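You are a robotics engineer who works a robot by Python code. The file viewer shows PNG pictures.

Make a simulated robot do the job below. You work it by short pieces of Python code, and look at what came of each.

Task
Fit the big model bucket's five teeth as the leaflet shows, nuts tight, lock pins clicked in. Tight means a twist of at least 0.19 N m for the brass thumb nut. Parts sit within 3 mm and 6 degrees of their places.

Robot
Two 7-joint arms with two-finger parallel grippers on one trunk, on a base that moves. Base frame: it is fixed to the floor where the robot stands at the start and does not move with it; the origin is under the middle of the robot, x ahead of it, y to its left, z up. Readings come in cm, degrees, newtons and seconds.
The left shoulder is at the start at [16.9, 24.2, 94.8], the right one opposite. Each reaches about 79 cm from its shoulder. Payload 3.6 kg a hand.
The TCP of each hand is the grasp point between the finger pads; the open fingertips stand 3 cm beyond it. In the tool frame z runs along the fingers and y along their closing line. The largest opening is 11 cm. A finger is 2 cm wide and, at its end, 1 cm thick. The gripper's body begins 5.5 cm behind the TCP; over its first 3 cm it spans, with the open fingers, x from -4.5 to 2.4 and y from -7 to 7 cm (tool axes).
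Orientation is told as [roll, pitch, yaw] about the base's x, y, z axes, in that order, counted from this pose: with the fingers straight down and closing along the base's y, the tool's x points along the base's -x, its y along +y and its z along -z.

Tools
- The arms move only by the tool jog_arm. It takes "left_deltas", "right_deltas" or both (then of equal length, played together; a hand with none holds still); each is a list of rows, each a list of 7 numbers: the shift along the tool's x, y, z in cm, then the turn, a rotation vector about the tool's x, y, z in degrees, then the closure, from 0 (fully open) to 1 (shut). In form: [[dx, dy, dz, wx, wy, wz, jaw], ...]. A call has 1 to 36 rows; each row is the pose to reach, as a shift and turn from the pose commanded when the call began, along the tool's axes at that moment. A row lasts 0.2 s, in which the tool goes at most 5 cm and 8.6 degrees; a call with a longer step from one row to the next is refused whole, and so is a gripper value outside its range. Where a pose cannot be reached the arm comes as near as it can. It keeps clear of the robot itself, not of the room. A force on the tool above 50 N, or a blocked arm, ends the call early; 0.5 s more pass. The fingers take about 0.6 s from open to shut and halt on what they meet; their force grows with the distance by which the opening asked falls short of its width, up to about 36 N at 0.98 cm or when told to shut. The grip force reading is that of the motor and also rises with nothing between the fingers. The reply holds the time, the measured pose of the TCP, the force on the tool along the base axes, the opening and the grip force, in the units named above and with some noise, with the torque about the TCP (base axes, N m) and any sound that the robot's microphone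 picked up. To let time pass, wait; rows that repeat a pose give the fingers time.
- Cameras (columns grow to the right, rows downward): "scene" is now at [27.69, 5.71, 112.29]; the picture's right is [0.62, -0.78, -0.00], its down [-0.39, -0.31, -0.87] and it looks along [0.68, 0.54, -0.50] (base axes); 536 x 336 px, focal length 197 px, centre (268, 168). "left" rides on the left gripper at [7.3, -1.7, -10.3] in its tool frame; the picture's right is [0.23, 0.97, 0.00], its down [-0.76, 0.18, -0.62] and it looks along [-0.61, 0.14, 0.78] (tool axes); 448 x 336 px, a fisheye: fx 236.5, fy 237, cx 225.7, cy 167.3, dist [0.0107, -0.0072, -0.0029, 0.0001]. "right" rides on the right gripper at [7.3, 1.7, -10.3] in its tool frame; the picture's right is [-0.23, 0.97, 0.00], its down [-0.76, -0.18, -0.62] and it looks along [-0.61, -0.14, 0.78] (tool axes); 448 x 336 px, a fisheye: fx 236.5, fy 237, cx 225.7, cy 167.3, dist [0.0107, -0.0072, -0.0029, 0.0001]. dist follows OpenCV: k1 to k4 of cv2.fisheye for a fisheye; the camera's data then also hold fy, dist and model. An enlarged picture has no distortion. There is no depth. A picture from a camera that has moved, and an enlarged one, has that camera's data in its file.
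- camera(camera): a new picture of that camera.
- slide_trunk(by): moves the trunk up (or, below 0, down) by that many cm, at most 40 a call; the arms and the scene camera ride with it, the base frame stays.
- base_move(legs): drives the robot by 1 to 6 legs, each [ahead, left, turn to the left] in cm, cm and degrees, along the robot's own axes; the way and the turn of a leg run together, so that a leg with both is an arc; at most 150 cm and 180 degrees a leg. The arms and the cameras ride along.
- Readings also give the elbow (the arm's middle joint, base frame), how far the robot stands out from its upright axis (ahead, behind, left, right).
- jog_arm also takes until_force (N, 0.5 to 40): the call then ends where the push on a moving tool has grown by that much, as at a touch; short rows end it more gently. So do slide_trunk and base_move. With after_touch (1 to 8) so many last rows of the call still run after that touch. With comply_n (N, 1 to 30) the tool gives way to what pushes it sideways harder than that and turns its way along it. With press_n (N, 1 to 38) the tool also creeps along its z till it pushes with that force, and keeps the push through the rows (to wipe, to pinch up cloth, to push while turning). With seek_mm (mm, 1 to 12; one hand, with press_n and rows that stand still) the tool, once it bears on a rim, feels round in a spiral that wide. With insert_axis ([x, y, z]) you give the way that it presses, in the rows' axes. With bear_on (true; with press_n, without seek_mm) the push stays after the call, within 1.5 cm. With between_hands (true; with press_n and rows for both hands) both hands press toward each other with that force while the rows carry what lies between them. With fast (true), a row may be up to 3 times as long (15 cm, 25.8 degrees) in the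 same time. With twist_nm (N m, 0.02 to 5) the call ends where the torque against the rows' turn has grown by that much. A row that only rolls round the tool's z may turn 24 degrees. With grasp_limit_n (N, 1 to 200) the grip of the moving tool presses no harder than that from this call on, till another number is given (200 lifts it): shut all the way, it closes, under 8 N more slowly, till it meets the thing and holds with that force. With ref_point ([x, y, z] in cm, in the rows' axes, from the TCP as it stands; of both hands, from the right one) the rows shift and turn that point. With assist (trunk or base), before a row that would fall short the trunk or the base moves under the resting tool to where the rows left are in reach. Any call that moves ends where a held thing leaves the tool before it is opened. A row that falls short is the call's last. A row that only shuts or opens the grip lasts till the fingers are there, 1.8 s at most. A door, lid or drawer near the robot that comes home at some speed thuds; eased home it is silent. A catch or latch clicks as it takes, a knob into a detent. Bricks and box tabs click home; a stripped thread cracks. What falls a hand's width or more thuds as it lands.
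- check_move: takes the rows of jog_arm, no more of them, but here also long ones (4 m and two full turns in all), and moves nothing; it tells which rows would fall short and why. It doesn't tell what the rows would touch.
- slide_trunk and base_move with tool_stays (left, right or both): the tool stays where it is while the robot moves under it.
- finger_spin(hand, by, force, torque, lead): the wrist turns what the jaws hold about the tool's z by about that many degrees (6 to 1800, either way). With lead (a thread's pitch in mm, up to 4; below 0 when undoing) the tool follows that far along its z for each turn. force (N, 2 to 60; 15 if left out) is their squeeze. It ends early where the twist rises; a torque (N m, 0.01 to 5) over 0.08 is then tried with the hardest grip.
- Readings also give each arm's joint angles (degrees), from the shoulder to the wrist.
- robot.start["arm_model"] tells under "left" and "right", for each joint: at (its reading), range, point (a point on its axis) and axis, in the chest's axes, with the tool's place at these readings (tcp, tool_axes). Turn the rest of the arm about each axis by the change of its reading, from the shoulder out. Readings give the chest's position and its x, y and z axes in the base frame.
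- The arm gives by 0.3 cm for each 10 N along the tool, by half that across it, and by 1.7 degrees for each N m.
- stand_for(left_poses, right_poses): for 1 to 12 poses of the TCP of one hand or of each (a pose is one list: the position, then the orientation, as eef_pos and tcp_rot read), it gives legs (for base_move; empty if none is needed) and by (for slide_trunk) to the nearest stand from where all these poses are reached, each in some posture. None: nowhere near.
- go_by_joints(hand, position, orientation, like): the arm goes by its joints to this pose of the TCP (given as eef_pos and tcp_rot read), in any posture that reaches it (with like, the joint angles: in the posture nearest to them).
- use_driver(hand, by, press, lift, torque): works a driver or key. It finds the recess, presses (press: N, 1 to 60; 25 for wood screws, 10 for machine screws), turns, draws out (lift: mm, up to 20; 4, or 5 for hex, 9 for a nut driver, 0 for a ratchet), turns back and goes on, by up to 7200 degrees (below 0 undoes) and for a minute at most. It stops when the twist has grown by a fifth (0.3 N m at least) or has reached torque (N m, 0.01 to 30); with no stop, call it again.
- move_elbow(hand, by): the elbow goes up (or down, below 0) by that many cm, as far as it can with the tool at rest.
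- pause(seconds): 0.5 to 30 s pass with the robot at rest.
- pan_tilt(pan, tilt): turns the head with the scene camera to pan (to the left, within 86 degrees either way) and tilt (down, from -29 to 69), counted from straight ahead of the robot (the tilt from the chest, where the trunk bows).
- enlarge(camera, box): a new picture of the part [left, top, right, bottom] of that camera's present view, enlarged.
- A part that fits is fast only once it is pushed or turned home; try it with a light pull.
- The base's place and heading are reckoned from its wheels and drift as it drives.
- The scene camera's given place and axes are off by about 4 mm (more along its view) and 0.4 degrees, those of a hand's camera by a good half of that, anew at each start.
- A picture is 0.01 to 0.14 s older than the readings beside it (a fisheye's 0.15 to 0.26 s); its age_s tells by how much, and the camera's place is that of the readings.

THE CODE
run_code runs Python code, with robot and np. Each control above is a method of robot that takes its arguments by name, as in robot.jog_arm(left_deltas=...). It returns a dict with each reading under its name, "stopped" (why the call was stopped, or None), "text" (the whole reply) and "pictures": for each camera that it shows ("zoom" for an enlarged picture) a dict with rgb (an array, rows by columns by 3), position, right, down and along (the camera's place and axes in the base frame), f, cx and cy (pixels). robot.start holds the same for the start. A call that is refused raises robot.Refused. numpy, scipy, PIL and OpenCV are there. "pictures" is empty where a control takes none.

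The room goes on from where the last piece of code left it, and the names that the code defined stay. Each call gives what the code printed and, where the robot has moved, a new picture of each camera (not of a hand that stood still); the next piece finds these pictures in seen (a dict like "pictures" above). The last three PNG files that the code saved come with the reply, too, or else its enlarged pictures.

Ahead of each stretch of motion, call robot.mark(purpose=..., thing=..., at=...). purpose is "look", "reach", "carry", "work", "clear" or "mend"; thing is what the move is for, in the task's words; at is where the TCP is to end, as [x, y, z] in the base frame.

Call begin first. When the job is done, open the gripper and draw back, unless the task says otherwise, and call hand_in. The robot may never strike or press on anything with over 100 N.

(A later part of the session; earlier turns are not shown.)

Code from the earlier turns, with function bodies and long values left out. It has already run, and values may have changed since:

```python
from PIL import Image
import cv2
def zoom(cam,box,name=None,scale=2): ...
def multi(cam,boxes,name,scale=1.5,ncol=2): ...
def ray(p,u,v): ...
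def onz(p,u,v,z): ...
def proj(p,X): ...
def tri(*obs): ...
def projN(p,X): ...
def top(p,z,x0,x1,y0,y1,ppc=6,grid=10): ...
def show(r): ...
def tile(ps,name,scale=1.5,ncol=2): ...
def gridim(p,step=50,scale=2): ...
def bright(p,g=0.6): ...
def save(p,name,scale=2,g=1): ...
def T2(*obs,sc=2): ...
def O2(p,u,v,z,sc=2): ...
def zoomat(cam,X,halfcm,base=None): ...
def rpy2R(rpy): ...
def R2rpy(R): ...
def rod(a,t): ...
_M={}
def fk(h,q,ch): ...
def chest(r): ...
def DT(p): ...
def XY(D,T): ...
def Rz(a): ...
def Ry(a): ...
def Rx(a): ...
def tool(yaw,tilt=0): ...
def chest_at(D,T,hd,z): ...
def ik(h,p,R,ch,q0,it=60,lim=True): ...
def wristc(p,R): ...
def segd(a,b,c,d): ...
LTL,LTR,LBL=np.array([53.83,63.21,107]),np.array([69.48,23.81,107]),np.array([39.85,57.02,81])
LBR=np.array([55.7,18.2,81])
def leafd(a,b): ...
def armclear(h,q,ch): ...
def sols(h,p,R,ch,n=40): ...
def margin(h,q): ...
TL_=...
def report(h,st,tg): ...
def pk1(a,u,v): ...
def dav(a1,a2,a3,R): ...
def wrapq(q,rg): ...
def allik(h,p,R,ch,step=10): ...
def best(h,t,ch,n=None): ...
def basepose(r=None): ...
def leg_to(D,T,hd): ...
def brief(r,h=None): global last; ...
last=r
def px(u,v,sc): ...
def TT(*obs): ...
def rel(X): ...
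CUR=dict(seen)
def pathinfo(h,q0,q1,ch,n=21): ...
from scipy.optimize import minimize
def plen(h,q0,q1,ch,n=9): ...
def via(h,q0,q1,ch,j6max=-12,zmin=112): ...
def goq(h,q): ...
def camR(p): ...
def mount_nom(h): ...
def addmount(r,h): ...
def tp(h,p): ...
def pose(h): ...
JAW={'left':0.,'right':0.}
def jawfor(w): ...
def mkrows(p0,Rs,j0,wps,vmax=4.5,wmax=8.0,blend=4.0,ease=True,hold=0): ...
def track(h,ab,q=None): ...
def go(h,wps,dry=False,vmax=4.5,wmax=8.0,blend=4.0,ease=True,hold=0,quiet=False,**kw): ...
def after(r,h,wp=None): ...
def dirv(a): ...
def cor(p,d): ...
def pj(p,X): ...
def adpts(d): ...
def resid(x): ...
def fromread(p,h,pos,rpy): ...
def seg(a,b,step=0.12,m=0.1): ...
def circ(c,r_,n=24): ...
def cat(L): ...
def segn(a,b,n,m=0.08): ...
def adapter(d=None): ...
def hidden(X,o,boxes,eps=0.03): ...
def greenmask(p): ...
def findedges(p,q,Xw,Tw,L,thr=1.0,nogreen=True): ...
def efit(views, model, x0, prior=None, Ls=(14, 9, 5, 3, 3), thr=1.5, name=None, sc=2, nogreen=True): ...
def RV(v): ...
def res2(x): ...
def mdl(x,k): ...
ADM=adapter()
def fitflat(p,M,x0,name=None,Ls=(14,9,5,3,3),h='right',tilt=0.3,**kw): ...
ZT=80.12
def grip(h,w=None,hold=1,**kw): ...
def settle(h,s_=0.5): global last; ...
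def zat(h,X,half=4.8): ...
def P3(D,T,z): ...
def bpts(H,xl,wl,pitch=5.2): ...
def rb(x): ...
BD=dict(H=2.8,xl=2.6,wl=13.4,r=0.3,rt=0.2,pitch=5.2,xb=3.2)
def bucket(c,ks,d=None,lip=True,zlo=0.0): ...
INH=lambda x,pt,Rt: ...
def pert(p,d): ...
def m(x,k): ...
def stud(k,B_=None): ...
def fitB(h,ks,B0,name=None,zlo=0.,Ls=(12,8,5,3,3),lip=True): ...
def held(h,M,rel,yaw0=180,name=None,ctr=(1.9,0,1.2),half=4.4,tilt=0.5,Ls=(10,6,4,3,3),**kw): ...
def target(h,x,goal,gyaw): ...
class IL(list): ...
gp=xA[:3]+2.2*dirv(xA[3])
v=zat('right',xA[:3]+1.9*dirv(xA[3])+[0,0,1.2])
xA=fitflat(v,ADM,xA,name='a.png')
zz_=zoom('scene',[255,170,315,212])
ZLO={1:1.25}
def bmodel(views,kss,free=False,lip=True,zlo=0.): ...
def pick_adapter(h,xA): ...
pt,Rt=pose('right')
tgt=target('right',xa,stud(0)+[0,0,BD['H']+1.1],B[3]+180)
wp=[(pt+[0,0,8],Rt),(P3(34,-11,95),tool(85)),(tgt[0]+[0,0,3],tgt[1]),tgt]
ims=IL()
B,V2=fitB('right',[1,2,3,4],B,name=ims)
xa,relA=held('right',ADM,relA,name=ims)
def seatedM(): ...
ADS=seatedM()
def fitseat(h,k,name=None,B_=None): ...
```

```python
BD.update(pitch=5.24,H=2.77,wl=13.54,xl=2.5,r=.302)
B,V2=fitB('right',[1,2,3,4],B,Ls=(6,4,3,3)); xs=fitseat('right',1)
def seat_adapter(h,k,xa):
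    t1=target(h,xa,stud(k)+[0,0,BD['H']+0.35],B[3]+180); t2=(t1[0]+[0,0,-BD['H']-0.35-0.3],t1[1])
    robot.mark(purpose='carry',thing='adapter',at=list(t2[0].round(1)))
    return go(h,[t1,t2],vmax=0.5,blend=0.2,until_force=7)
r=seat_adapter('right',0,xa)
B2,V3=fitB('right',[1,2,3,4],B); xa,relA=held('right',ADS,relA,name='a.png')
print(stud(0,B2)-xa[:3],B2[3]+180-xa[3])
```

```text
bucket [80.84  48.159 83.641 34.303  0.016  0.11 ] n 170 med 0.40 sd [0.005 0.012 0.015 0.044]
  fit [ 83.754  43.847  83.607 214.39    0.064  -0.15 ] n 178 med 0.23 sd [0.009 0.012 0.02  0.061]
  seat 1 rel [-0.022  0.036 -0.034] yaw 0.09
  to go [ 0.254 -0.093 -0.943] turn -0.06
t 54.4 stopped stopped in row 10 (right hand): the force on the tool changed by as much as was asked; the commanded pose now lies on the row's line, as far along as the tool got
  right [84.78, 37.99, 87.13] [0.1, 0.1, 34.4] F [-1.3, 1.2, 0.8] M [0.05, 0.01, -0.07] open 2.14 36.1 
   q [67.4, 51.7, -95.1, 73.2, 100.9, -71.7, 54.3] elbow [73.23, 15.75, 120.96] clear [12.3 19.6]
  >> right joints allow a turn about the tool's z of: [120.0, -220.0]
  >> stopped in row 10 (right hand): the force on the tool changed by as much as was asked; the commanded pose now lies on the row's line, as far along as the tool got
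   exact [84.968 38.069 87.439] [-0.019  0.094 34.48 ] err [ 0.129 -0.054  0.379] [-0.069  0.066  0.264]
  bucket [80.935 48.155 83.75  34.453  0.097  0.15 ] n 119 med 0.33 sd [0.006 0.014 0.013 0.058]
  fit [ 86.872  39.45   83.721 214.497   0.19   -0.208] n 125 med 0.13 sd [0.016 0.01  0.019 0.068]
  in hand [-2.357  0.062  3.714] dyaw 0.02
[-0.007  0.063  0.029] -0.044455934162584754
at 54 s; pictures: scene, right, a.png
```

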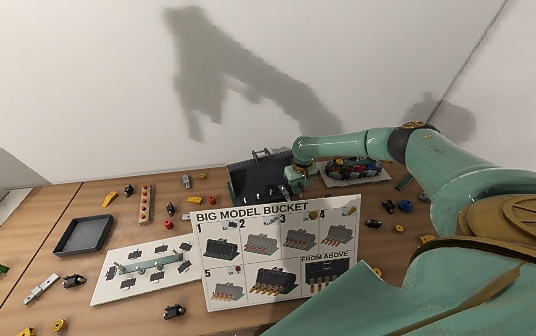

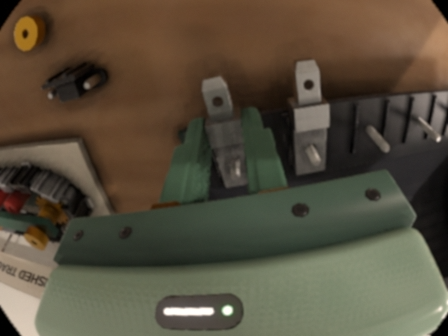

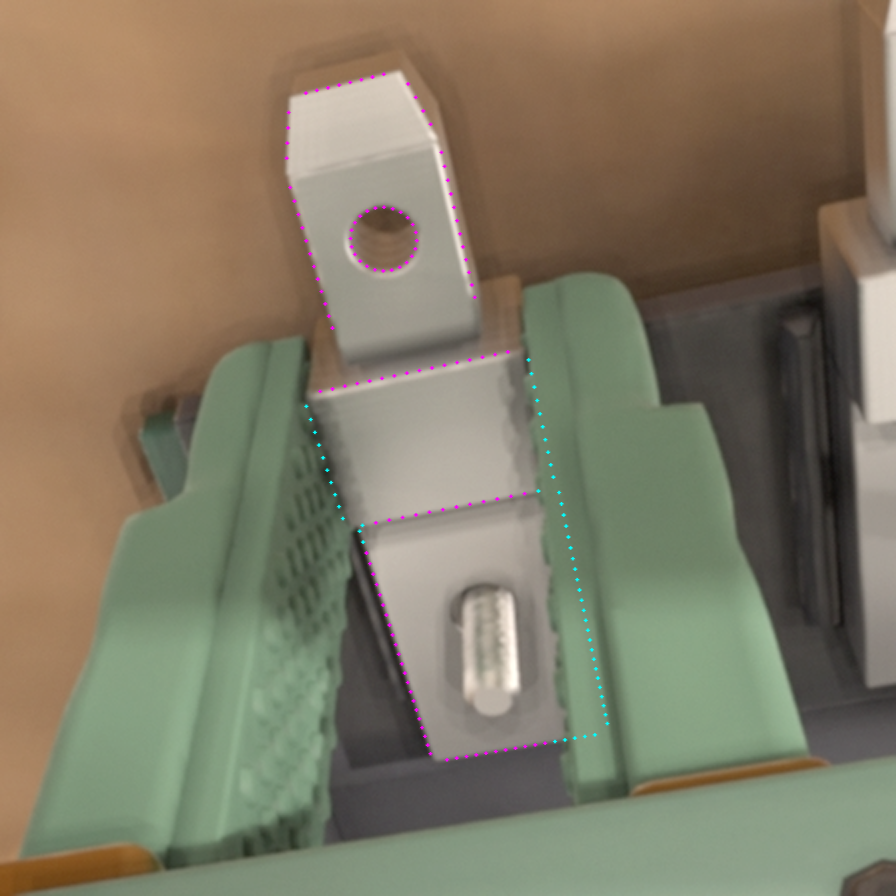

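```python
ZLO[0]=1.25
pt,Rt=pose('right')
robot.mark(purpose='clear',thing='adapter',at=list(P3(9,-30,100).round(1)))
r=grip('right',3.5)
wp=[(pt+[0,0,8],tool(R2rpy(Rt)[2]),jawfor(3.5)),(P3(33,-19,98),tool(35),jawfor(4.2)),(P3(12,-31,100),tool(35),jawfor(4.2))]
go('right',wp,dry=True,blend=7)
r=go('right',wp,blend=7)
def w2o(p): return (Rz(-1.1)[:2,:2]@(np.array(p[:2])-[80.98,49.94]))+[80.83,48.13]
def simseq(h,st,seq,q0,verbose=False):
    ch=chest_at(*st); p,R=np.array(seq[0][0],float),tool(seq[0][1]); S=[q for q in allik(h,p,R,ch) if q[2]<0 and np.sign(q[5])==np.sign(q0[5])]
    if not S: print(st,'no start'); return
    q=min(S,key=lambda q:np.abs(q-q0).sum()); out=[]; yaw=seq[0][1]; rg=_M[h][5]
    for nm,(p1,y1) in [(s_[2],s_[:2]) for s_ in seq[1:]]:
        p1=np.array(p1,float); n=int(max(np.linalg.norm(p1-p)/3,abs(y1-yaw)/8))+1; cl=99;mg=999;ok_=True
        for s_ in np.linspace(0,1,n+1)[1:]:
            q,ok=ik(h,p+(p1-p)*s_,tool(yaw+(y1-yaw)*s_),ch,q); ok_&=ok; cl=min(cl,armclear(h,q,ch)[0]); mg=min(mg,margin(h,q))
        p,yaw=p1,y1
        if nm: out.append('%s:%s c%.0f m%.0f'%(nm,'' if ok_ else 'FAIL',cl,mg)+(' '+str(q.round().astype(int)) if verbose else ''))
    print(st,('\n  ' if verbose else ' ').join(out))
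def at_(name,z=None):
    t=TL_[name]; return np.r_[w2o(t),t[2] if z is None else z]
def bk(k,dx,z): s_=stud(k)+dx*dirv(B[3]); return np.array([s_[0],s_[1],z])
def trip(name,yaw,k,dx,z):
    mid=P3(34,40,98)
    return [(at_(name,97),yaw,None),(at_(name),yaw,name),(at_(name,97),yaw,None),(mid,(yaw+34.4)/2,None),(bk(k,dx,96),34.4,None),(bk(k,dx,z),34.4,'s%d'%k),(bk(k,dx,96),34.4,None),(mid,34.4,None)]
SEQ=trip('A3',107.6,2,-2.3,87.5)+trip('A4',41.8,3,-2.3,87.5)+trip('A5',-13,4,-2.3,87.5)+trip('N6',34,4,0,89)+trip('N7',34,3,0,89)
for st in ((-20,30,-35,124),(-20,33,-25,122),(-19,33,-45,126),(-20,36,-30,124)):
    simseq('left',st,SEQ,np.array([70,75,-95,110,-125,70,-45.]))
```

```text
t 55.1 stopped None
  right [84.97, 38.0, 87.2] [0.0, 0.2, 34.0] F [0.1, -0.1, -0.2] M [0.02, 0.01, 0.01] open 3.52 0.1 
   q [67.3, 51.8, -95.2, 73.1, 100.9, -71.6, 54.7] elbow [73.23, 15.75, 120.96] clear [12.3 19.7]
  >> right joints allow a turn about the tool's z of: [120.0, -220.0]
   exact [84.792 37.945 87.296] [-0.032  0.12  33.909]
  plan: rows 13 min clear [13.5 16.8] min margin 24 q end [  71.  123. -103.  113.  106.  -65.   17.]
   every row is in reach
t 58.2 stopped None
  right [74.82, -0.05, 100.05] [0.1, -0.2, 35.2] F [0.5, -0.3, 0.4] M [0.0, 0.0, 0.0] open 4.25 0.0 
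   q [72.1, 122.5, -103.8, 112.7, 106.7, -65.7, 16.1] elbow [53.21, -10.98, 135.47] clear [26.  22.6]
  >> right joints allow a turn about the tool's z of: [160.0, -190.0]
   exact [ 74.852  -0.075 100.178] [ 0.035 -0.152 35.241] err [ 0.301 -0.113  0.178] [ 0.116 -0.104  0.241]
(-20, 30, -35, 124) A3: c17 m30 s2: c11 m37 A4: c21 m14 s3: c14 m36 A5:FAIL c29 m0 s4:FAIL c16 m0 N6: c29 m8 s4: c12 m0 N7:FAIL c15 m0 s3: c11 m12
(-20, 33, -25, 122) A3: c17 m38 s2: c8 m17 A4: c20 m7 s3: c12 m32 A5:FAIL c32 m0 s4:FAIL c22 m0 N6:FAIL c32 m0 s4:FAIL c24 m0 N7:FAIL c27 m0 s3:FAIL c26 m0
(-19, 33, -45, 126) A3: c17 m17 s2:FAIL c24 m0 A4:FAIL c24 m0 s3:FAIL c19 m0 A5:FAIL c28 m0 s4: c12 m0 N6:FAIL c28 m0 s4: c14 m0 N7: c17 m3 s3:FAIL c21 m0
(-20, 36, -30, 124) A3: c17 m34 s2: c7 m9 A4: c21 m10 s3: c12 m33 A5:FAIL c34 m0 s4:FAIL c23 m0 N6:FAIL c34 m0 s4: c11 m0 N7:FAIL c18 m0 s3: c15 m17
at 58 s; pictures: scene, right
```

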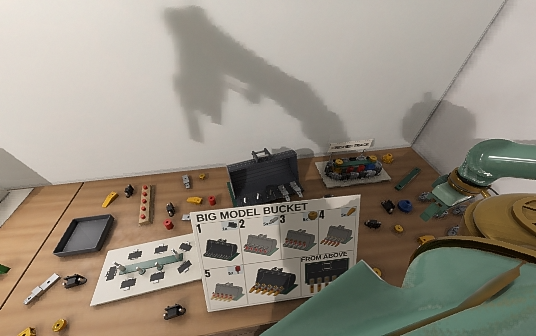

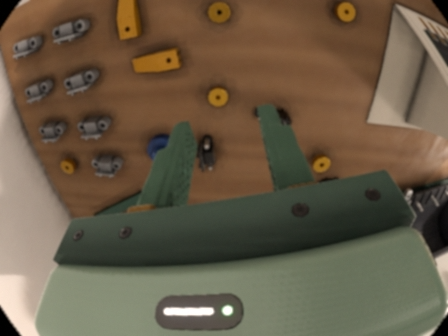

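```python
PK={k:zoom('right',b) for k,b in dict(T1=[122,25,192,95],T2=[95,0,165,50],N3=[193,72,243,122],N2=[194,0,244,40],N1=[321,0,371,40],leaf=[350,0,448,140],bk=[385,165,448,255]).items()}
tile([PK[k] for k in ('T1','T2','N3','N1','leaf','bk')],'a.png',1,3)
for st in ((-20,30,-35,124),):
    simseq('left',st,SEQ,np.array([70,75,-95,110,-125,70,-45.]),True)
    simseq('left',st,SEQ,np.array([70,75,-95,110,100,-70,165.]),True)
```

```text
(-20, 30, -35, 124) A3: c17 m30 [  68   71  -93  103 -129   74  -45]
  s2: c11 m37 [  80   21  -93   64 -127   89 -117]
  A4: c21 m14 [  74   52  -92   44 -107   77 -158]
  s3: c14 m36 [  80   32  -95   79 -128   88 -111]
  A5:FAIL c29 m0 [  81  125 -132   94  -90   40 -172]
  s4:FAIL c16 m0 [-66 147  38  91 -90  51 -96]
  N6: c29 m8 [  67  129 -139  124 -138   24 -127]
  s4: c12 m0 [  54   36  -53   88 -164  118 -136]
  N7:FAIL c15 m0 [  67   38  -60   31 -137   90 -172]
  s3: c11 m12 [  66   30  -67   76 -152  108 -129]
(-20, 30, -35, 124) A3: c17 m1 [-60 146  -1 103 118 -15 155]
  s2:FAIL c23 m0 [-66 147  47  75 125 -59 109]
  A4:FAIL c24 m0 [-66 137  17  52 164 -52  45]
  s3:FAIL c22 m0 [-66 147  43  83 121 -55 110]
  A5: c27 m11 [ -11   17   87   93   74 -140  -29]
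  s4: c10 m31 [  46   31  -43   90   91 -125  126]
  N6: c29 m8 [  69  131 -139  124   58  -26   61]
  s4: c11 m28 [  47   29  -39   87   92 -129  124]
  N7: c13 m29 [ 60  32 -25  31  70 -99  59]
  s3: c7 m23 [  50   18  -34   76   84 -131  120]
at 58 s; pictures: a.png
```

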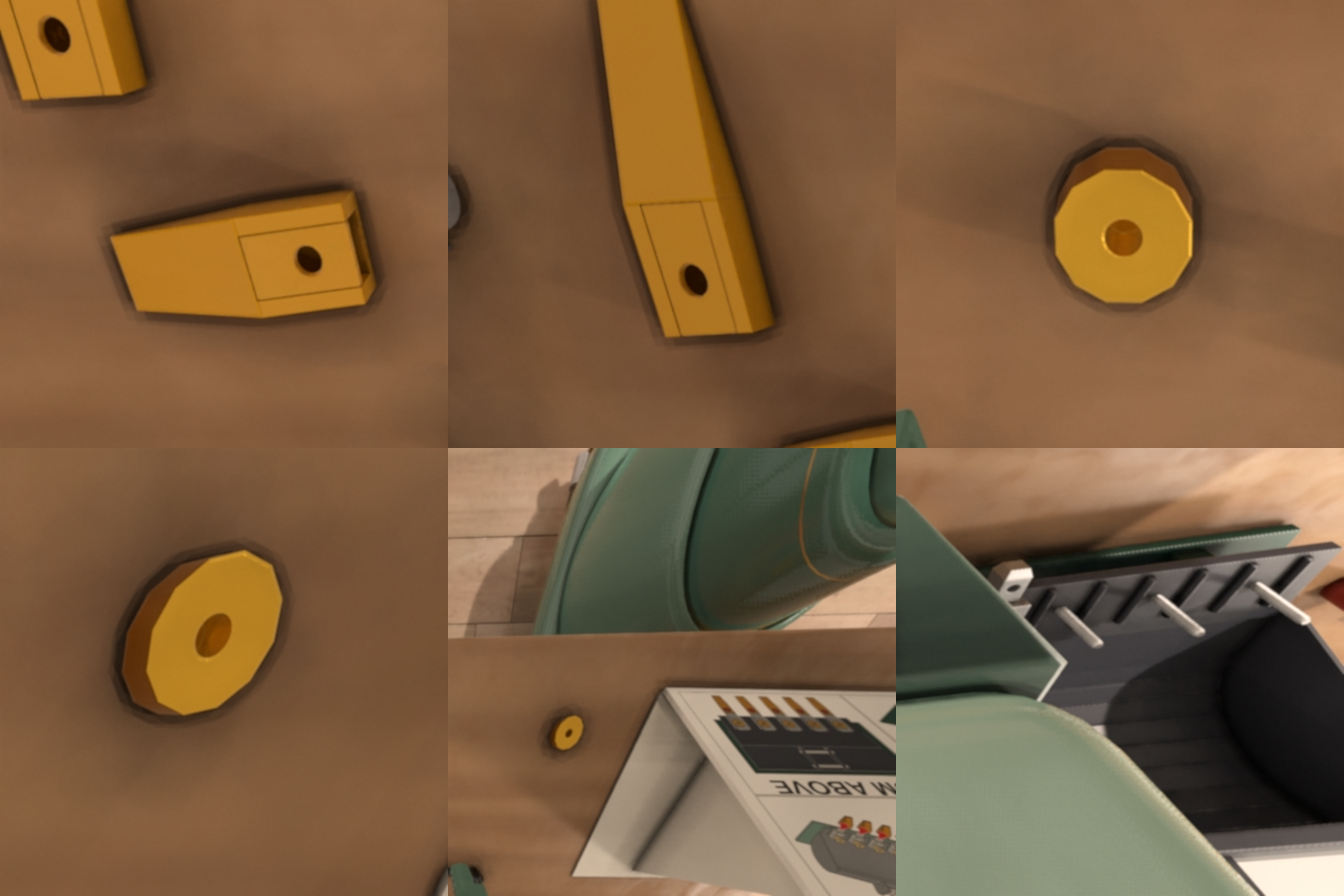

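```python
stL_=(-20,29,-40,124); chL=chest_at(*stL_)
q0=np.array(last['left_joint angles']); q0[5]=163
g3=at_('A3',98)
q1,ok=ik('left',g3,tool(107.6),chL,[80,75,-100,103,-129,74,-45]); print(q1,ok)
def showpath(h,qs,ch,n=7):
    for qa,qb in zip(qs[:-1],qs[1:]):
        print('seg',pathinfo(h,qa,qb,ch))
        for s_ in np.linspace(0,1,n):
            q=qa+(qb-qa)*s_; p,R,pts,_=fk(h,q,ch); print('  ',DT(p).round(),p[2].round(),'z',R[:,2].round(1),'elbow',DT(pts[3]).round(),pts[3][2].round(),np.round(armclear(h,q,ch)))
showpath('left',[q0,q1],chL,11)
simseq('left',stL_,trip('A3',107.6,2,-2.3,87.5)+trip('A4',41.8,3,-2.3,87.5),q1,True)
simseq('left',stL_,trip('A5',-13,4,-2.3,87.5)+trip('N6',34,4,0,89)+trip('N7',34,3,0,89),np.array([70,120,-125,94,90,-40,20.]),True)
```

```text
[  90.875   89.985  -96.653  119.66  -124.808   93.844  -54.79 ] True
seg [ 38.4  17.  162.2  98. ]
   [43. 45.] 146.0 z [ 0.1 -0.  -1. ] elbow [19. 42.] 149.0 [27. 48.]
   [40. 62.] 140.0 z [-0.4  0.1 -0.9] elbow [22. 44.] 146.0 [27. 48.]
   [29. 72.] 141.0 z [-0.8 -0.1 -0.6] elbow [25. 47.] 143.0 [27. 52.]
   [18. 73.] 148.0 z [-0.9 -0.4 -0.3] elbow [27. 49.] 140.0 [26. 57.]
   [13. 66.] 156.0 z [-0.7 -0.7  0. ] elbow [28. 51.] 138.0 [26. 59.]
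   [15. 53.] 161.0 z [-0.3 -1.   0.1] elbow [28. 53.] 135.0 [26. 58.]
   [22. 40.] 159.0 z [ 0.1 -1.  -0.1] elbow [29. 55.] 132.0 [25. 52.]
   [32. 30.] 148.0 z [ 0.4 -0.8 -0.4] elbow [28. 57.] 129.0 [25. 43.]
   [40. 28.] 132.0 z [ 0.4 -0.5 -0.7] elbow [27. 59.] 127.0 [25. 32.]
   [41. 31.] 114.0 z [ 0.3 -0.2 -0.9] elbow [26. 62.] 125.0 [26. 23.]
   [35. 40.] 98.0 z [ 0. -0. -1.] elbow [23. 65.] 123.0 [20. 17.]
(-20, 29, -40, 124) A3: c17 m17 [   5   67  -19  107 -147   93  -61]
  s2:FAIL c21 m0 [ -66  147   42   79  -84   55 -101]
  A4:FAIL c22 m0 [ -66  135    2   55  -22   47 -172]
  s3:FAIL c17 m0 [-66 147  36  88 -86  50 -96]
(-20, 29, -40, 124) A5: c27 m6 [  83  130 -137   88  120  -39  -44]
  s4:FAIL c15 m0 [-66 147  29  98 114 -44 112]
  N6: c27 m3 [  71  137 -144  119   66  -22   48]
  s4: c17 m0 [-66 143  32  95 117 -49 108]
  N7:FAIL c22 m0 [-66 136  17  51 164 -53  42]
  s3:FAIL c19 m0 [-66 147  36  85 125 -53 105]
at 58 s; pictures: none, as the robot has not moved
```

```python
def simseq(h,st,seq,q0,verbose=False,ch=None):
    ch=chest_at(*st) if ch is None else ch; p,R=np.array(seq[0][0],float),tool(seq[0][1]); q,ok=ik(h,p,R,ch,q0); out=[]; yaw=seq[0][1]
    for nm,(p1,y1) in [(s_[2],s_[:2]) for s_ in seq[1:]]:
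        p1=np.array(p1,float); n=int(max(np.linalg.norm(p1-p)/3,abs(y1-yaw)/8))+1; cl=99;mg=999;ok_=True
        for s_ in np.linspace(0,1,n+1)[1:]:
            q,ok=ik(h,p+(p1-p)*s_,tool(yaw+(y1-yaw)*s_),ch,q); ok_&=ok; cl=min(cl,armclear(h,q,ch)[0]); mg=min(mg,margin(h,q))
        p,yaw=p1,y1
        if nm: out.append('%s:%s c%.0f m%.0f'%(nm,'' if ok_ else 'FAIL',cl,mg)+(' '+str(q.round().astype(int)) if verbose else ''))
    print(st,('\n  ' if verbose else ' ').join(out))
simseq('left',stL_,trip('A3',107.6,2,-2.3,87.5)+trip('A4',41.8,3,-2.3,87.5),q1,True)
simseq('left',stL_,trip('A5',-13,4,-2.3,87.5)+trip('N6',34,4,0,89)+trip('N7',34,3,0,89),np.array([100,130,-130,94,110,-60,-30.]),True)
ch=chest(last)
# final posture: over A3 at stand L with the trunk still high
chL130=chest_at(-20,29,-40,130.5)
qF,ok=ik('left',at_('A3',106),tool(107.6),chL130,[98,85,-100,115,-125,94,-55]); print(qF,ok)
def pl(q0,q1,n=7):
    P=np.array([fk('left',q0+(q1-q0)*s_,ch)[0] for s_ in np.linspace(0,1,n)]); v=P[-1]-P[0]; v/=np.linalg.norm(v)+1e-9
    return np.linalg.norm(np.diff(P,axis=0),axis=1).sum(),np.linalg.norm(np.cross(P-P[0],v),axis=1).max(),P[:,2].min(),np.linalg.norm(P[:,:2]-basepose()[:2],axis=1).min()
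def f(x):
    qs=[q0]+list(x.reshape(-1,7))+[qF]; c=0
    for a_,b_ in zip(qs[:-1],qs[1:]):
        L,off,zm,rm=pl(a_,b_); c+=L+5*max(0,off-15)+5*max(0,105-zm)+3*max(0,45-rm)+0.05*np.linalg.norm(b_-a_)
    return c
rg=_M['left'][5]; res=[]
for nv,j6 in ((1,30),(2,30)):
    x0_=np.array([q0+(qF-q0)*s_ for s_ in np.linspace(0,1,nv+2)[1:-1]]); x0_[:,5]=j6
    o=minimize(f,x0_.ravel(),bounds=[(lo+8,hi-8) for lo,hi in rg]*nv,method='L-BFGS-B',options=dict(maxfun=2500,eps=0.05)); res.append(o); print(o.fun,o.x.reshape(-1,7).round())
    showpath('left',[q0]+list(o.x.reshape(-1,7))+[qF],ch,5)
```

```text
(-20, 29, -40, 124) A3: c17 m26 [  77   79 -107  107 -125   65  -41]
  s2: c13 m41 [  83   32  -98   74 -123   85 -110]
  A4: c20 m17 [  75   62 -101   52  -98   71 -155]
  s3: c15 m40 [  84   41 -101   87 -124   82 -105]
(-20, 29, -40, 124) A5: c27 m2 [  96  139 -132   88  108  -55  -36]
  s4: c13 m38 [  53   47  -60   98   95 -107  127]
  N6: c27 m7 [  34  112 -134  119  116   21   -3]
  s4: c17 m0 [-63 147  27  95 121 -44 104]
  N7:FAIL c22 m0 [-66 136  17  51 164 -53  42]
  s3:FAIL c19 m0 [-66 147  36  85 125 -53 105]
[  95.669   86.148 -102.509  115.353 -123.659   96.59   -56.753] True
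101.91404040267061 [[ 13.  59. -10.  26. -69. 156.   1.]]
seg [ 14.6  49.5  63.4 108.5]
   [-7. 81.] 155.0 z [ 0.1  0.1 -1. ] elbow [-16.  59.] 157.0 [51. 73.]
   [-16.  91.] 141.0 z [-0.6 -0.4 -0.7] elbow [-9. 67.] 144.0 [51. 75.]
   [-19.  92.] 140.0 z [-0.6 -0.7  0.3] elbow [-10.  72.] 129.0 [50. 74.]
   [-9. 91.] 133.0 z [ 0.2 -0.4  0.9] elbow [-18.  72.] 119.0 [50. 69.]
   [-10.  86.] 109.0 z [ 0.9 -0.1  0.4] elbow [-29.  71.] 115.0 [51. 59.]
seg [  5.   43.4  21.5 106.3]
   [-10.  86.] 109.0 z [ 0.9 -0.1  0.4] elbow [-29.  71.] 115.0 [51. 59.]
   [-1. 78.] 110.0 z [ 0.8 -0.6 -0.1] elbow [-26.  73.] 119.0 [51. 48.]
   [ 0. 75.] 108.0 z [ 0.4 -0.7 -0.6] elbow [-25.  75.] 124.0 [51. 44.]
   [-1. 74.] 107.0 z [ 0.1 -0.4 -0.9] elbow [-27.  75.] 128.0 [51. 45.]
   [-2. 73.] 106.0 z [ 0.  0. -1.] elbow [-31.  75.] 130.0 [49. 43.]
81.00410785484546 [[ 84.   7.  63.  52. -71. 156.  34.]
 [ 10.  73.   3.  63. -94. 156.  -5.]]
seg [  5.8  38.   21.2 139.4]
   [-7. 81.] 155.0 z [ 0.1  0.1 -1. ] elbow [-16.  59.] 157.0 [51. 73.]
   [-8. 85.] 147.0 z [-0.3 -0.2 -0.9] elbow [-9. 61.] 152.0 [51. 70.]
   [-9. 85.] 143.0 z [-0.7 -0.4 -0.6] elbow [-3. 62.] 145.0 [49. 69.]
   [-9. 84.] 141.0 z [-0.8 -0.6 -0.2] elbow [ 0. 62.] 136.0 [44. 66.]
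   [-5. 81.] 139.0 z [-0.7 -0.6  0.3] elbow [ 1. 60.] 127.0 [38. 60.]
seg [  3.   38.   24.8 118.8]
   [-5. 81.] 139.0 z [-0.7 -0.6  0.3] elbow [ 1. 60.] 127.0 [38. 60.]
   [-8. 82.] 139.0 z [-0.2 -0.8  0.6] elbow [-6. 66.] 119.0 [43. 64.]
   [-6. 81.] 136.0 z [ 0.3 -0.7  0.6] elbow [-16.  70.] 116.0 [48. 61.]
   [-4. 79.] 129.0 z [ 0.7 -0.7  0.3] elbow [-25.  72.] 117.0 [51. 56.]
   [-7. 78.] 119.0 z [ 0.7 -0.7 -0.1] elbow [-31.  74.] 122.0 [51. 53.]
seg [  2.6  43.4  15.8 106.3]
   [-7. 78.] 119.0 z [ 0.7 -0.7 -0.1] elbow [-31.  74.] 122.0 [51. 53.]
   [-3. 74.] 114.0 z [ 0.4 -0.7 -0.5] elbow [-29.  75.] 124.0 [51. 47.]
   [-2. 73.] 111.0 z [ 0.2 -0.5 -0.8] elbow [-28.  75.] 127.0 [51. 45.]
   [-2. 74.] 108.0 z [ 0.  -0.3 -1. ] elbow [-29.  75.] 129.0 [51. 45.]
   [-2. 73.] 106.0 z [ 0.  0. -1.] elbow [-31.  75.] 130.0 [49. 43.]
at 58 s; pictures: none, as the robot has not moved
```

```python
robot.mark(purpose='reach',thing='adapter',at=list(at_('A3',104).round(1)))
try:
    r=goq('left',qF)
except robot.Refused as e:
    print('refused',e)
    r=goq('left',res[0].x)
    print(np.array(r['left_joint angles'])-res[0].x)
    r=goq('left',qF)
```

```text
t 63.8 stopped None
  left [18.19, 88.55, 106.23] [0.0, 0.1, 167.2] F [0.6, -0.7, -0.2] M [-0.02, -0.01, -0.01] open 11.0 0.1 
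   q [83.0, 86.3, -89.6, 115.6, -124.8, 97.5, -57.1] elbow [-8.65, 78.41, 130.05] clear [48.5 43.3]
at 64 s; pictures: scene, left
```

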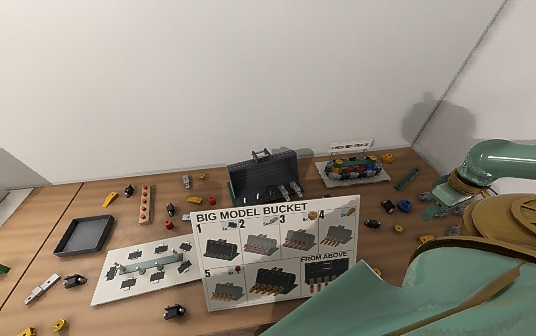

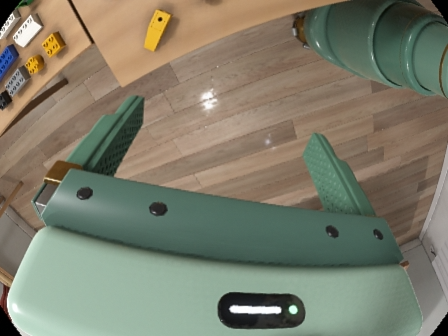

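```python
settle('left'); t5a=zoom('left',[125,0,190,65]); hipL=zoom('left',[270,0,448,110])
BR=B.copy(); baseR=basepose().copy()
lg=leg_to(-20,29,-40); print(lg)
robot.mark(purpose='reach',thing='adapter',at=list(at_('A3',100).round(1)))
r=robot.base_move(legs=[lg]); brief(r); print(r['robot x, y, heading'],DT(basepose()))
r=robot.slide_trunk(by=-6.5); brief(r); print(r['chest position'],r['chest axes'])
r=robot.pan_tilt(pan=38,tilt=45); last=r
```

```text
[-1.25, 9.2, -59.9]
t 67.7 stopped None
  left [66.39, 73.06, 106.18] [-0.1, 0.0, 106.8] F [-0.1, -0.1, -0.4] M [0.01, 0.02, 0.02] open 11.0 0.0 
   q [83.0, 86.2, -89.6, 115.4, -124.7, 97.5, -57.2] elbow [44.46, 91.33, 130.04] clear [24.6 16.6]
  right [16.79, -19.87, 100.16] [0.0, -0.1, -25.3] F [-0.3, -0.2, -1.1] M [0.0, 0.01, 0.04] open 4.25 0.0 
   q [71.3, 122.3, -103.6, 112.6, 106.7, -65.1, 15.9] elbow [-3.05, -6.46, 135.47] clear [55.9 57. ]
[20.02, 41.15, -16.3] [-20.467  29.081]
t 69.1 stopped None
  left [66.36, 73.02, 99.75] [-0.1, -0.3, 106.7] F [-0.4, -0.7, 0.6] M [-0.01, -0.01, -0.03] open 11.0 0.0 
   q [57.6, 88.6, -61.4, 118.4, -125.6, 98.7, -57.4] elbow [44.59, 91.68, 123.5] clear [20.3 16.5]
  right [16.8, -19.74, 93.67] [0.0, 0.1, -25.4] F [-0.1, 0.2, -0.3] M [-0.02, -0.01, -0.02] open 4.25 0.1 
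   q [32.5, 122.5, -86.4, 113.6, 116.3, -36.3, 1.0] elbow [5.38, -8.54, 136.85] clear [52.5 55.2]
[23.85, 39.95, 124.26] [[0.9554, -0.2772, -0.1016], [0.2787, 0.9604, 0.0001], [0.0975, -0.0284, 0.9948]]
at 71 s; pictures: scene, right, left, 258_zoom.png, 259_zoom.png
```

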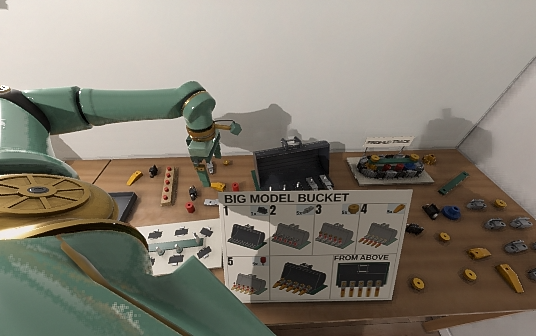

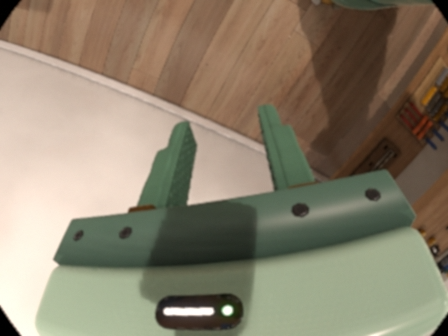

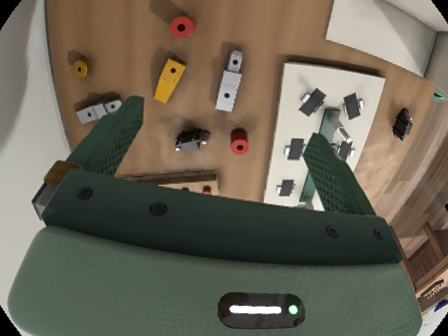

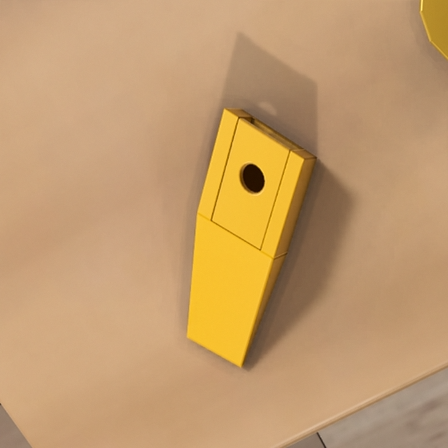

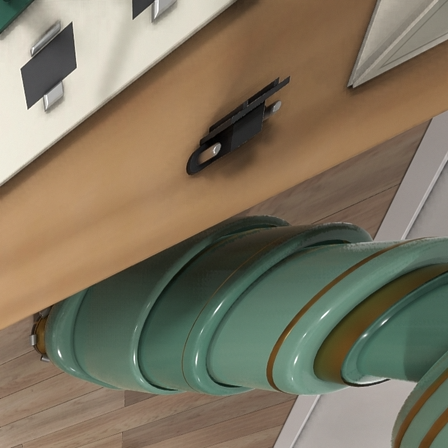

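```python
CUR.update(seen); pt,Rt=pose('left'); JAW['left']=0.
h1=onz(CUR['left'],228,95,ZT+1.2); h2=onz(CUR['left'],236,62,ZT+1.4); yaw=np.degrees(np.arctan2(*(h2-h1)[[1,0]])); print(h1,h2,yaw,at_('A3'))
v=zat('left',(h1+h2)/2); xA=fitflat(v,ADM,[h1[0],h1[1],ZT,yaw],name='a.png',h='left')
PL={k:zoom('left',b) for k,b in dict(T3=[138,46,206,114],N7=[50,42,110,100],A4=[68,80,132,140],wall=[0,20,130,150]).items()}
sl_=zoom('scene',[170,70,410,310]); im=gridim(bright(sl_,0.7),scale=3)
for X in (LTL,LTR,LBL,LBR,stud(4)+[0,0,2.77],stud(2)+[0,0,2.77]):
    u,v_=proj(sl_,X); cv2.circle(im,(int((u+.5)*3),int((v_+.5)*3)),4,(255,0,255),1)
Image.fromarray(im).save('b.png'); tile([gridim(PL[k],scale=1.5) for k in PL],'c.png',1,2)
```

```text
[64.216 76.028 81.32 ] [65.608 71.713 81.52 ] -72.11245236471773 [66.044 73.979 84.   ]
  fit [ 64.226  76.243  79.813 -72.449   0.386   0.041] n 200 med 0.75 sd [0.013 0.019 0.048 0.076]
at 71 s; pictures: a.png, b.png, c.png
```

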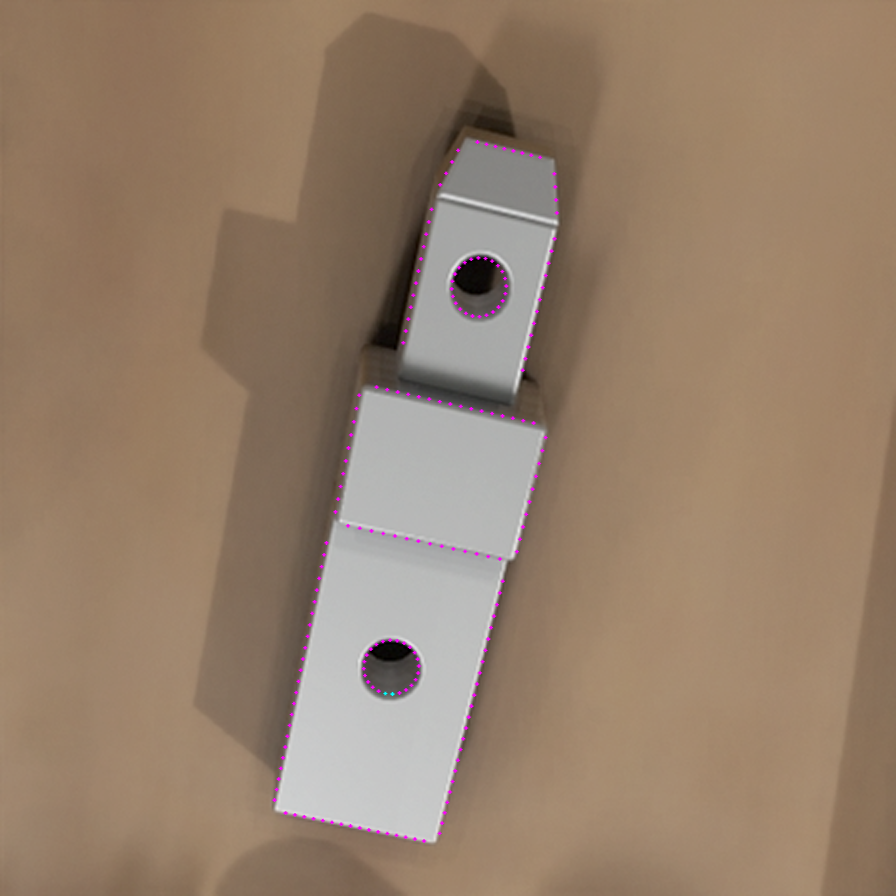

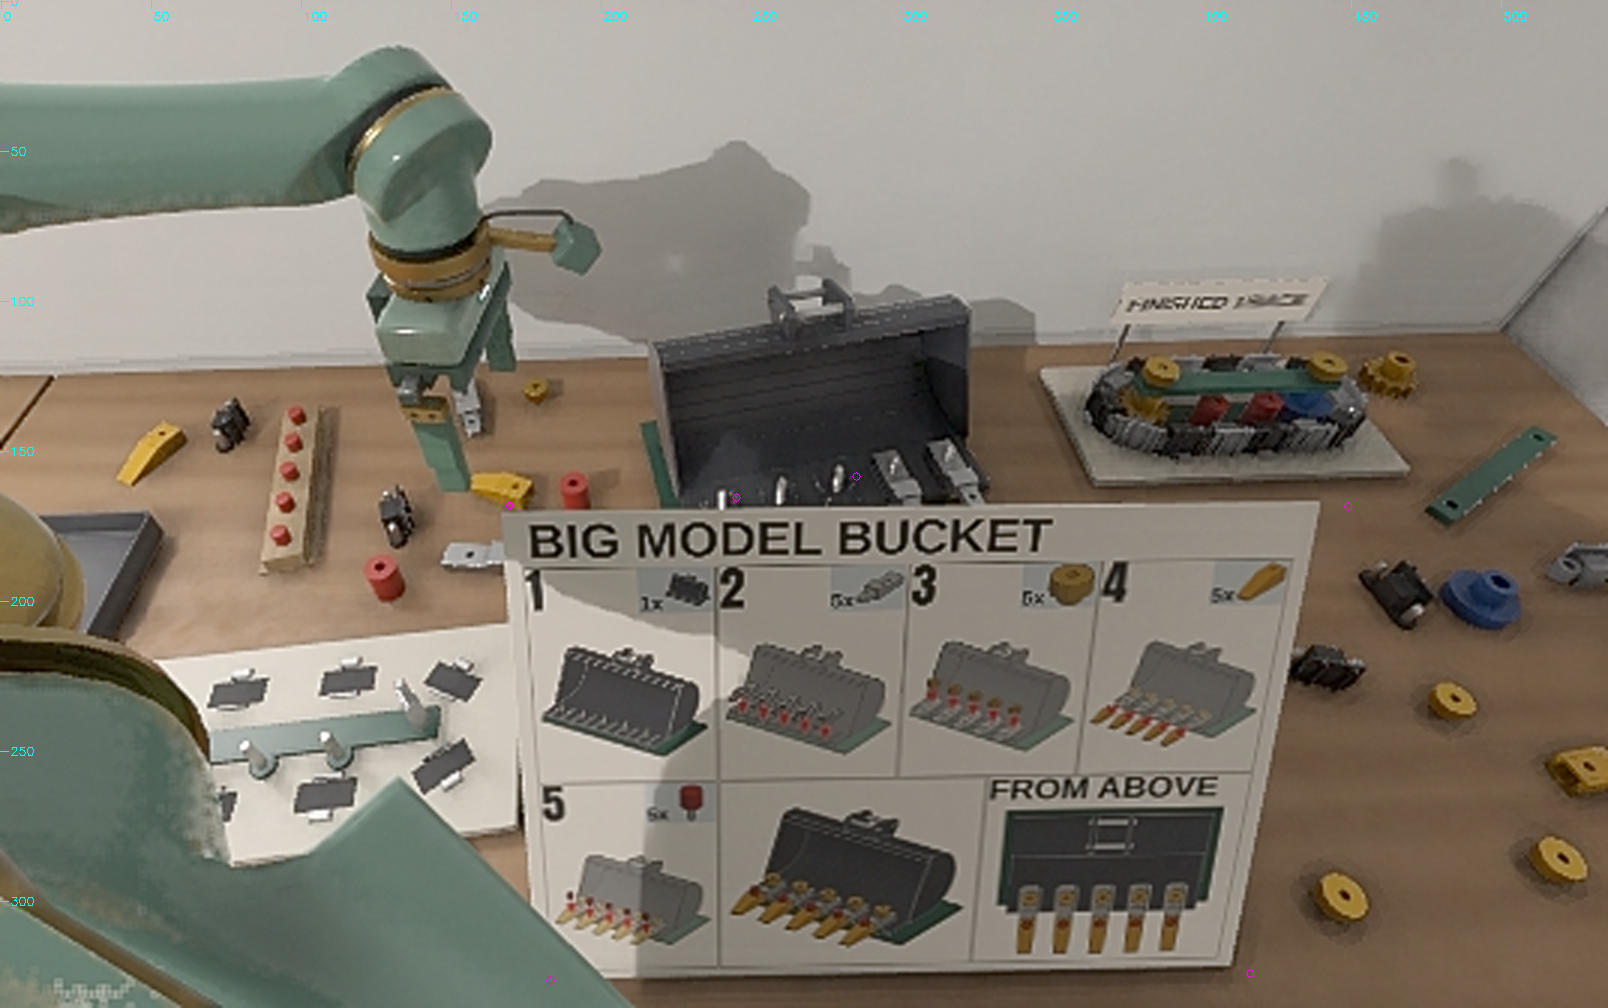

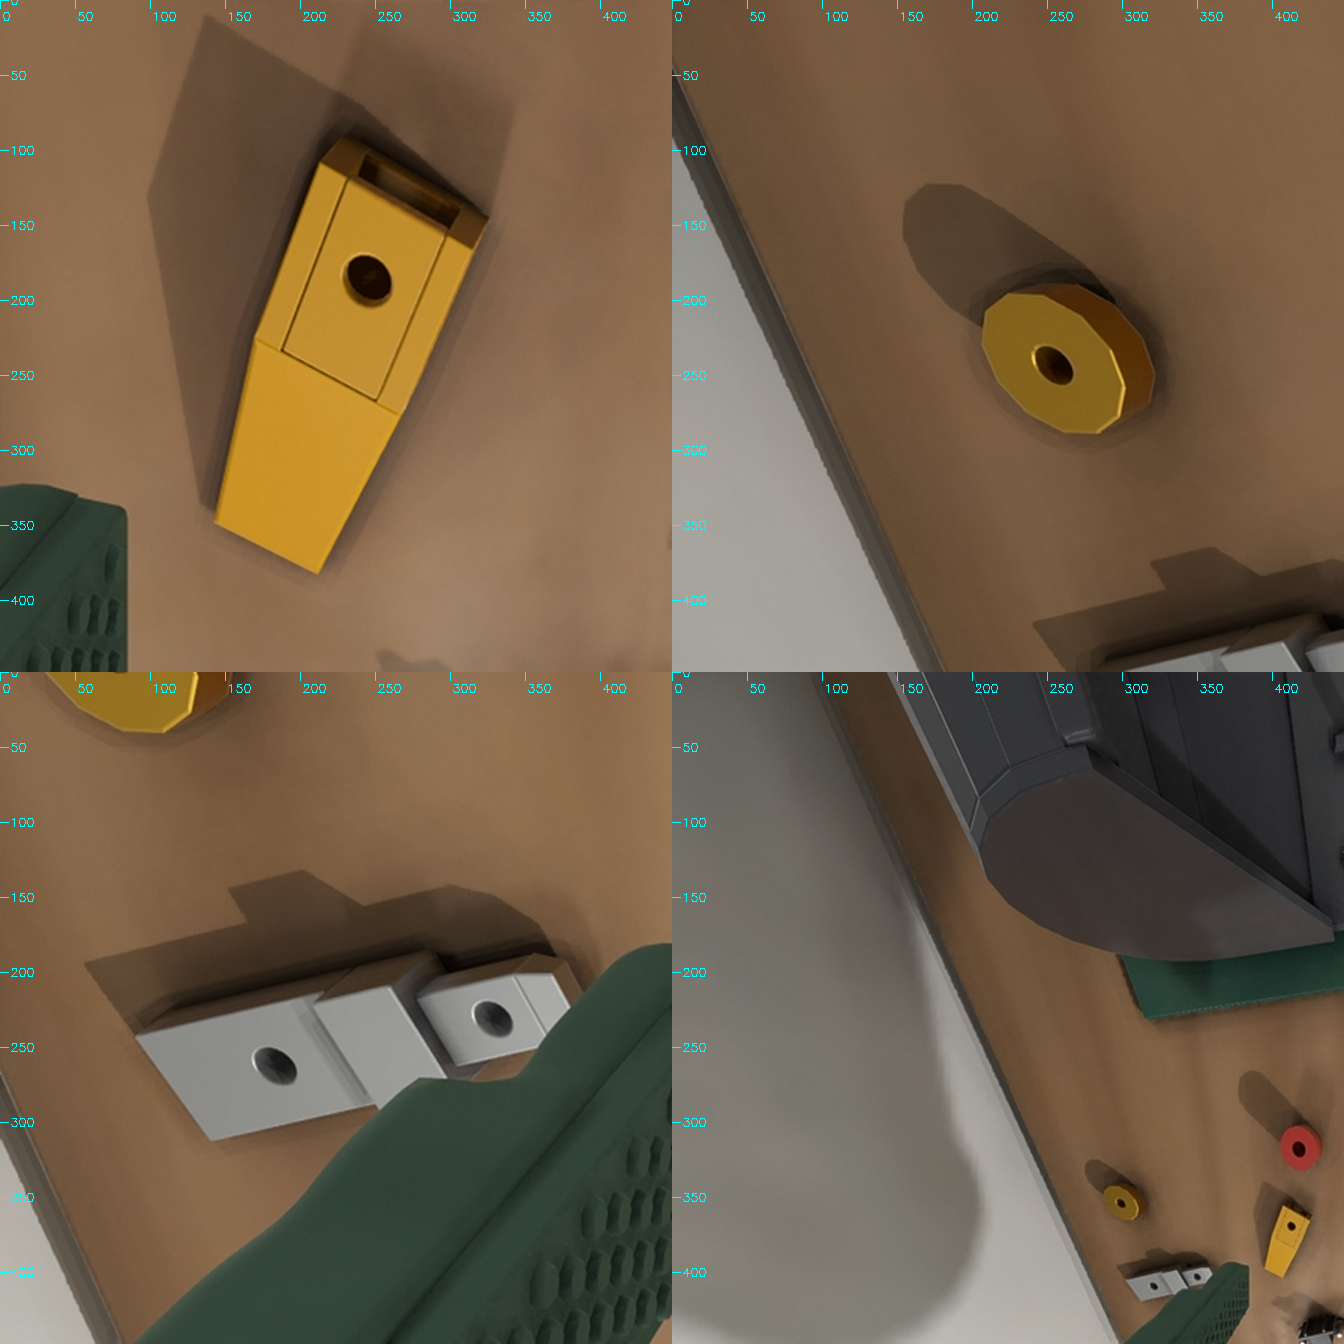

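```python
LTL[:]=O2(sl_,503,513,106.8,3); LTR[:]=O2(sl_,1320,501,106.8,3); LBR[:]=O2(sl_,1231,965,80.5,3); LBL[:]=LBR+LTL-LTR; print(LTL,LTR,LBR,DT(LTL),DT(LTR))
for k,uv in ((4,(723,492)),(3,(781,480)),(2,(839,468))): print(O2(sl_,*uv,86.4,3),stud(k))
gp=xA[:3]+2.2*dirv(xA[3])
wp=[([gp[0],gp[1],87.4],tool(xA[3]+180),jawfor(4.0))]
go('left',wp,dry=True)
robot.mark(purpose='reach',thing='adapter',at=[gp[0],gp[1],83.9])
r=go('left',wp); pt,Rt=settle('left')
v=zat('left',xA[:3]+1.9*dirv(xA[3])+[0,0,1.2]); xA=fitflat(v,ADM,xA,name='a.png',h='left'); print(Rt.T@(xA[:3]-pt))
```

```text
[ 53.85   61.853 106.8  ] [ 69.962  23.476 106.8  ] [56.369 17.527 80.5  ] [18.911 33.822] [17.584 -7.779]
[75.032 57.977 86.4  ] [74.934 56.816 83.641]
[78.068 53.896 86.4  ] [77.887 52.487 83.641]
[81.185 49.704 86.4  ] [80.84  48.159 83.641]
  plan: rows 4 min clear [16.5 16.5] min margin 26 q end [  46.   84.  -71.  111. -128.   75.  -46.]
   every row is in reach
t 72.2 stopped None
  left [64.85, 74.17, 87.19] [-0.1, 0.3, 107.4] F [0.2, 0.6, -0.8] M [0.01, 0.0, 0.01] open 4.0 0.1 
   q [44.4, 83.8, -70.0, 111.6, -128.2, 74.2, -46.0] elbow [45.71, 90.7, 119.88] clear [16.4 16.4]
  >> left joints allow a turn about the tool's z of: [120.0, -220.0]
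   exact [64.758 73.968 87.168] [ -0.007   0.33  107.449] err [-0.131 -0.178 -0.232] [-0.313 -0.106 -0.102]
  fit [ 64.294  76.143  79.84  -72.425   0.332   0.06 ] n 194 med 0.64 sd [0.01  0.014 0.025 0.076]
[-2.249 -0.181  7.335]
at 73 s; pictures: scene, left, a.png
```

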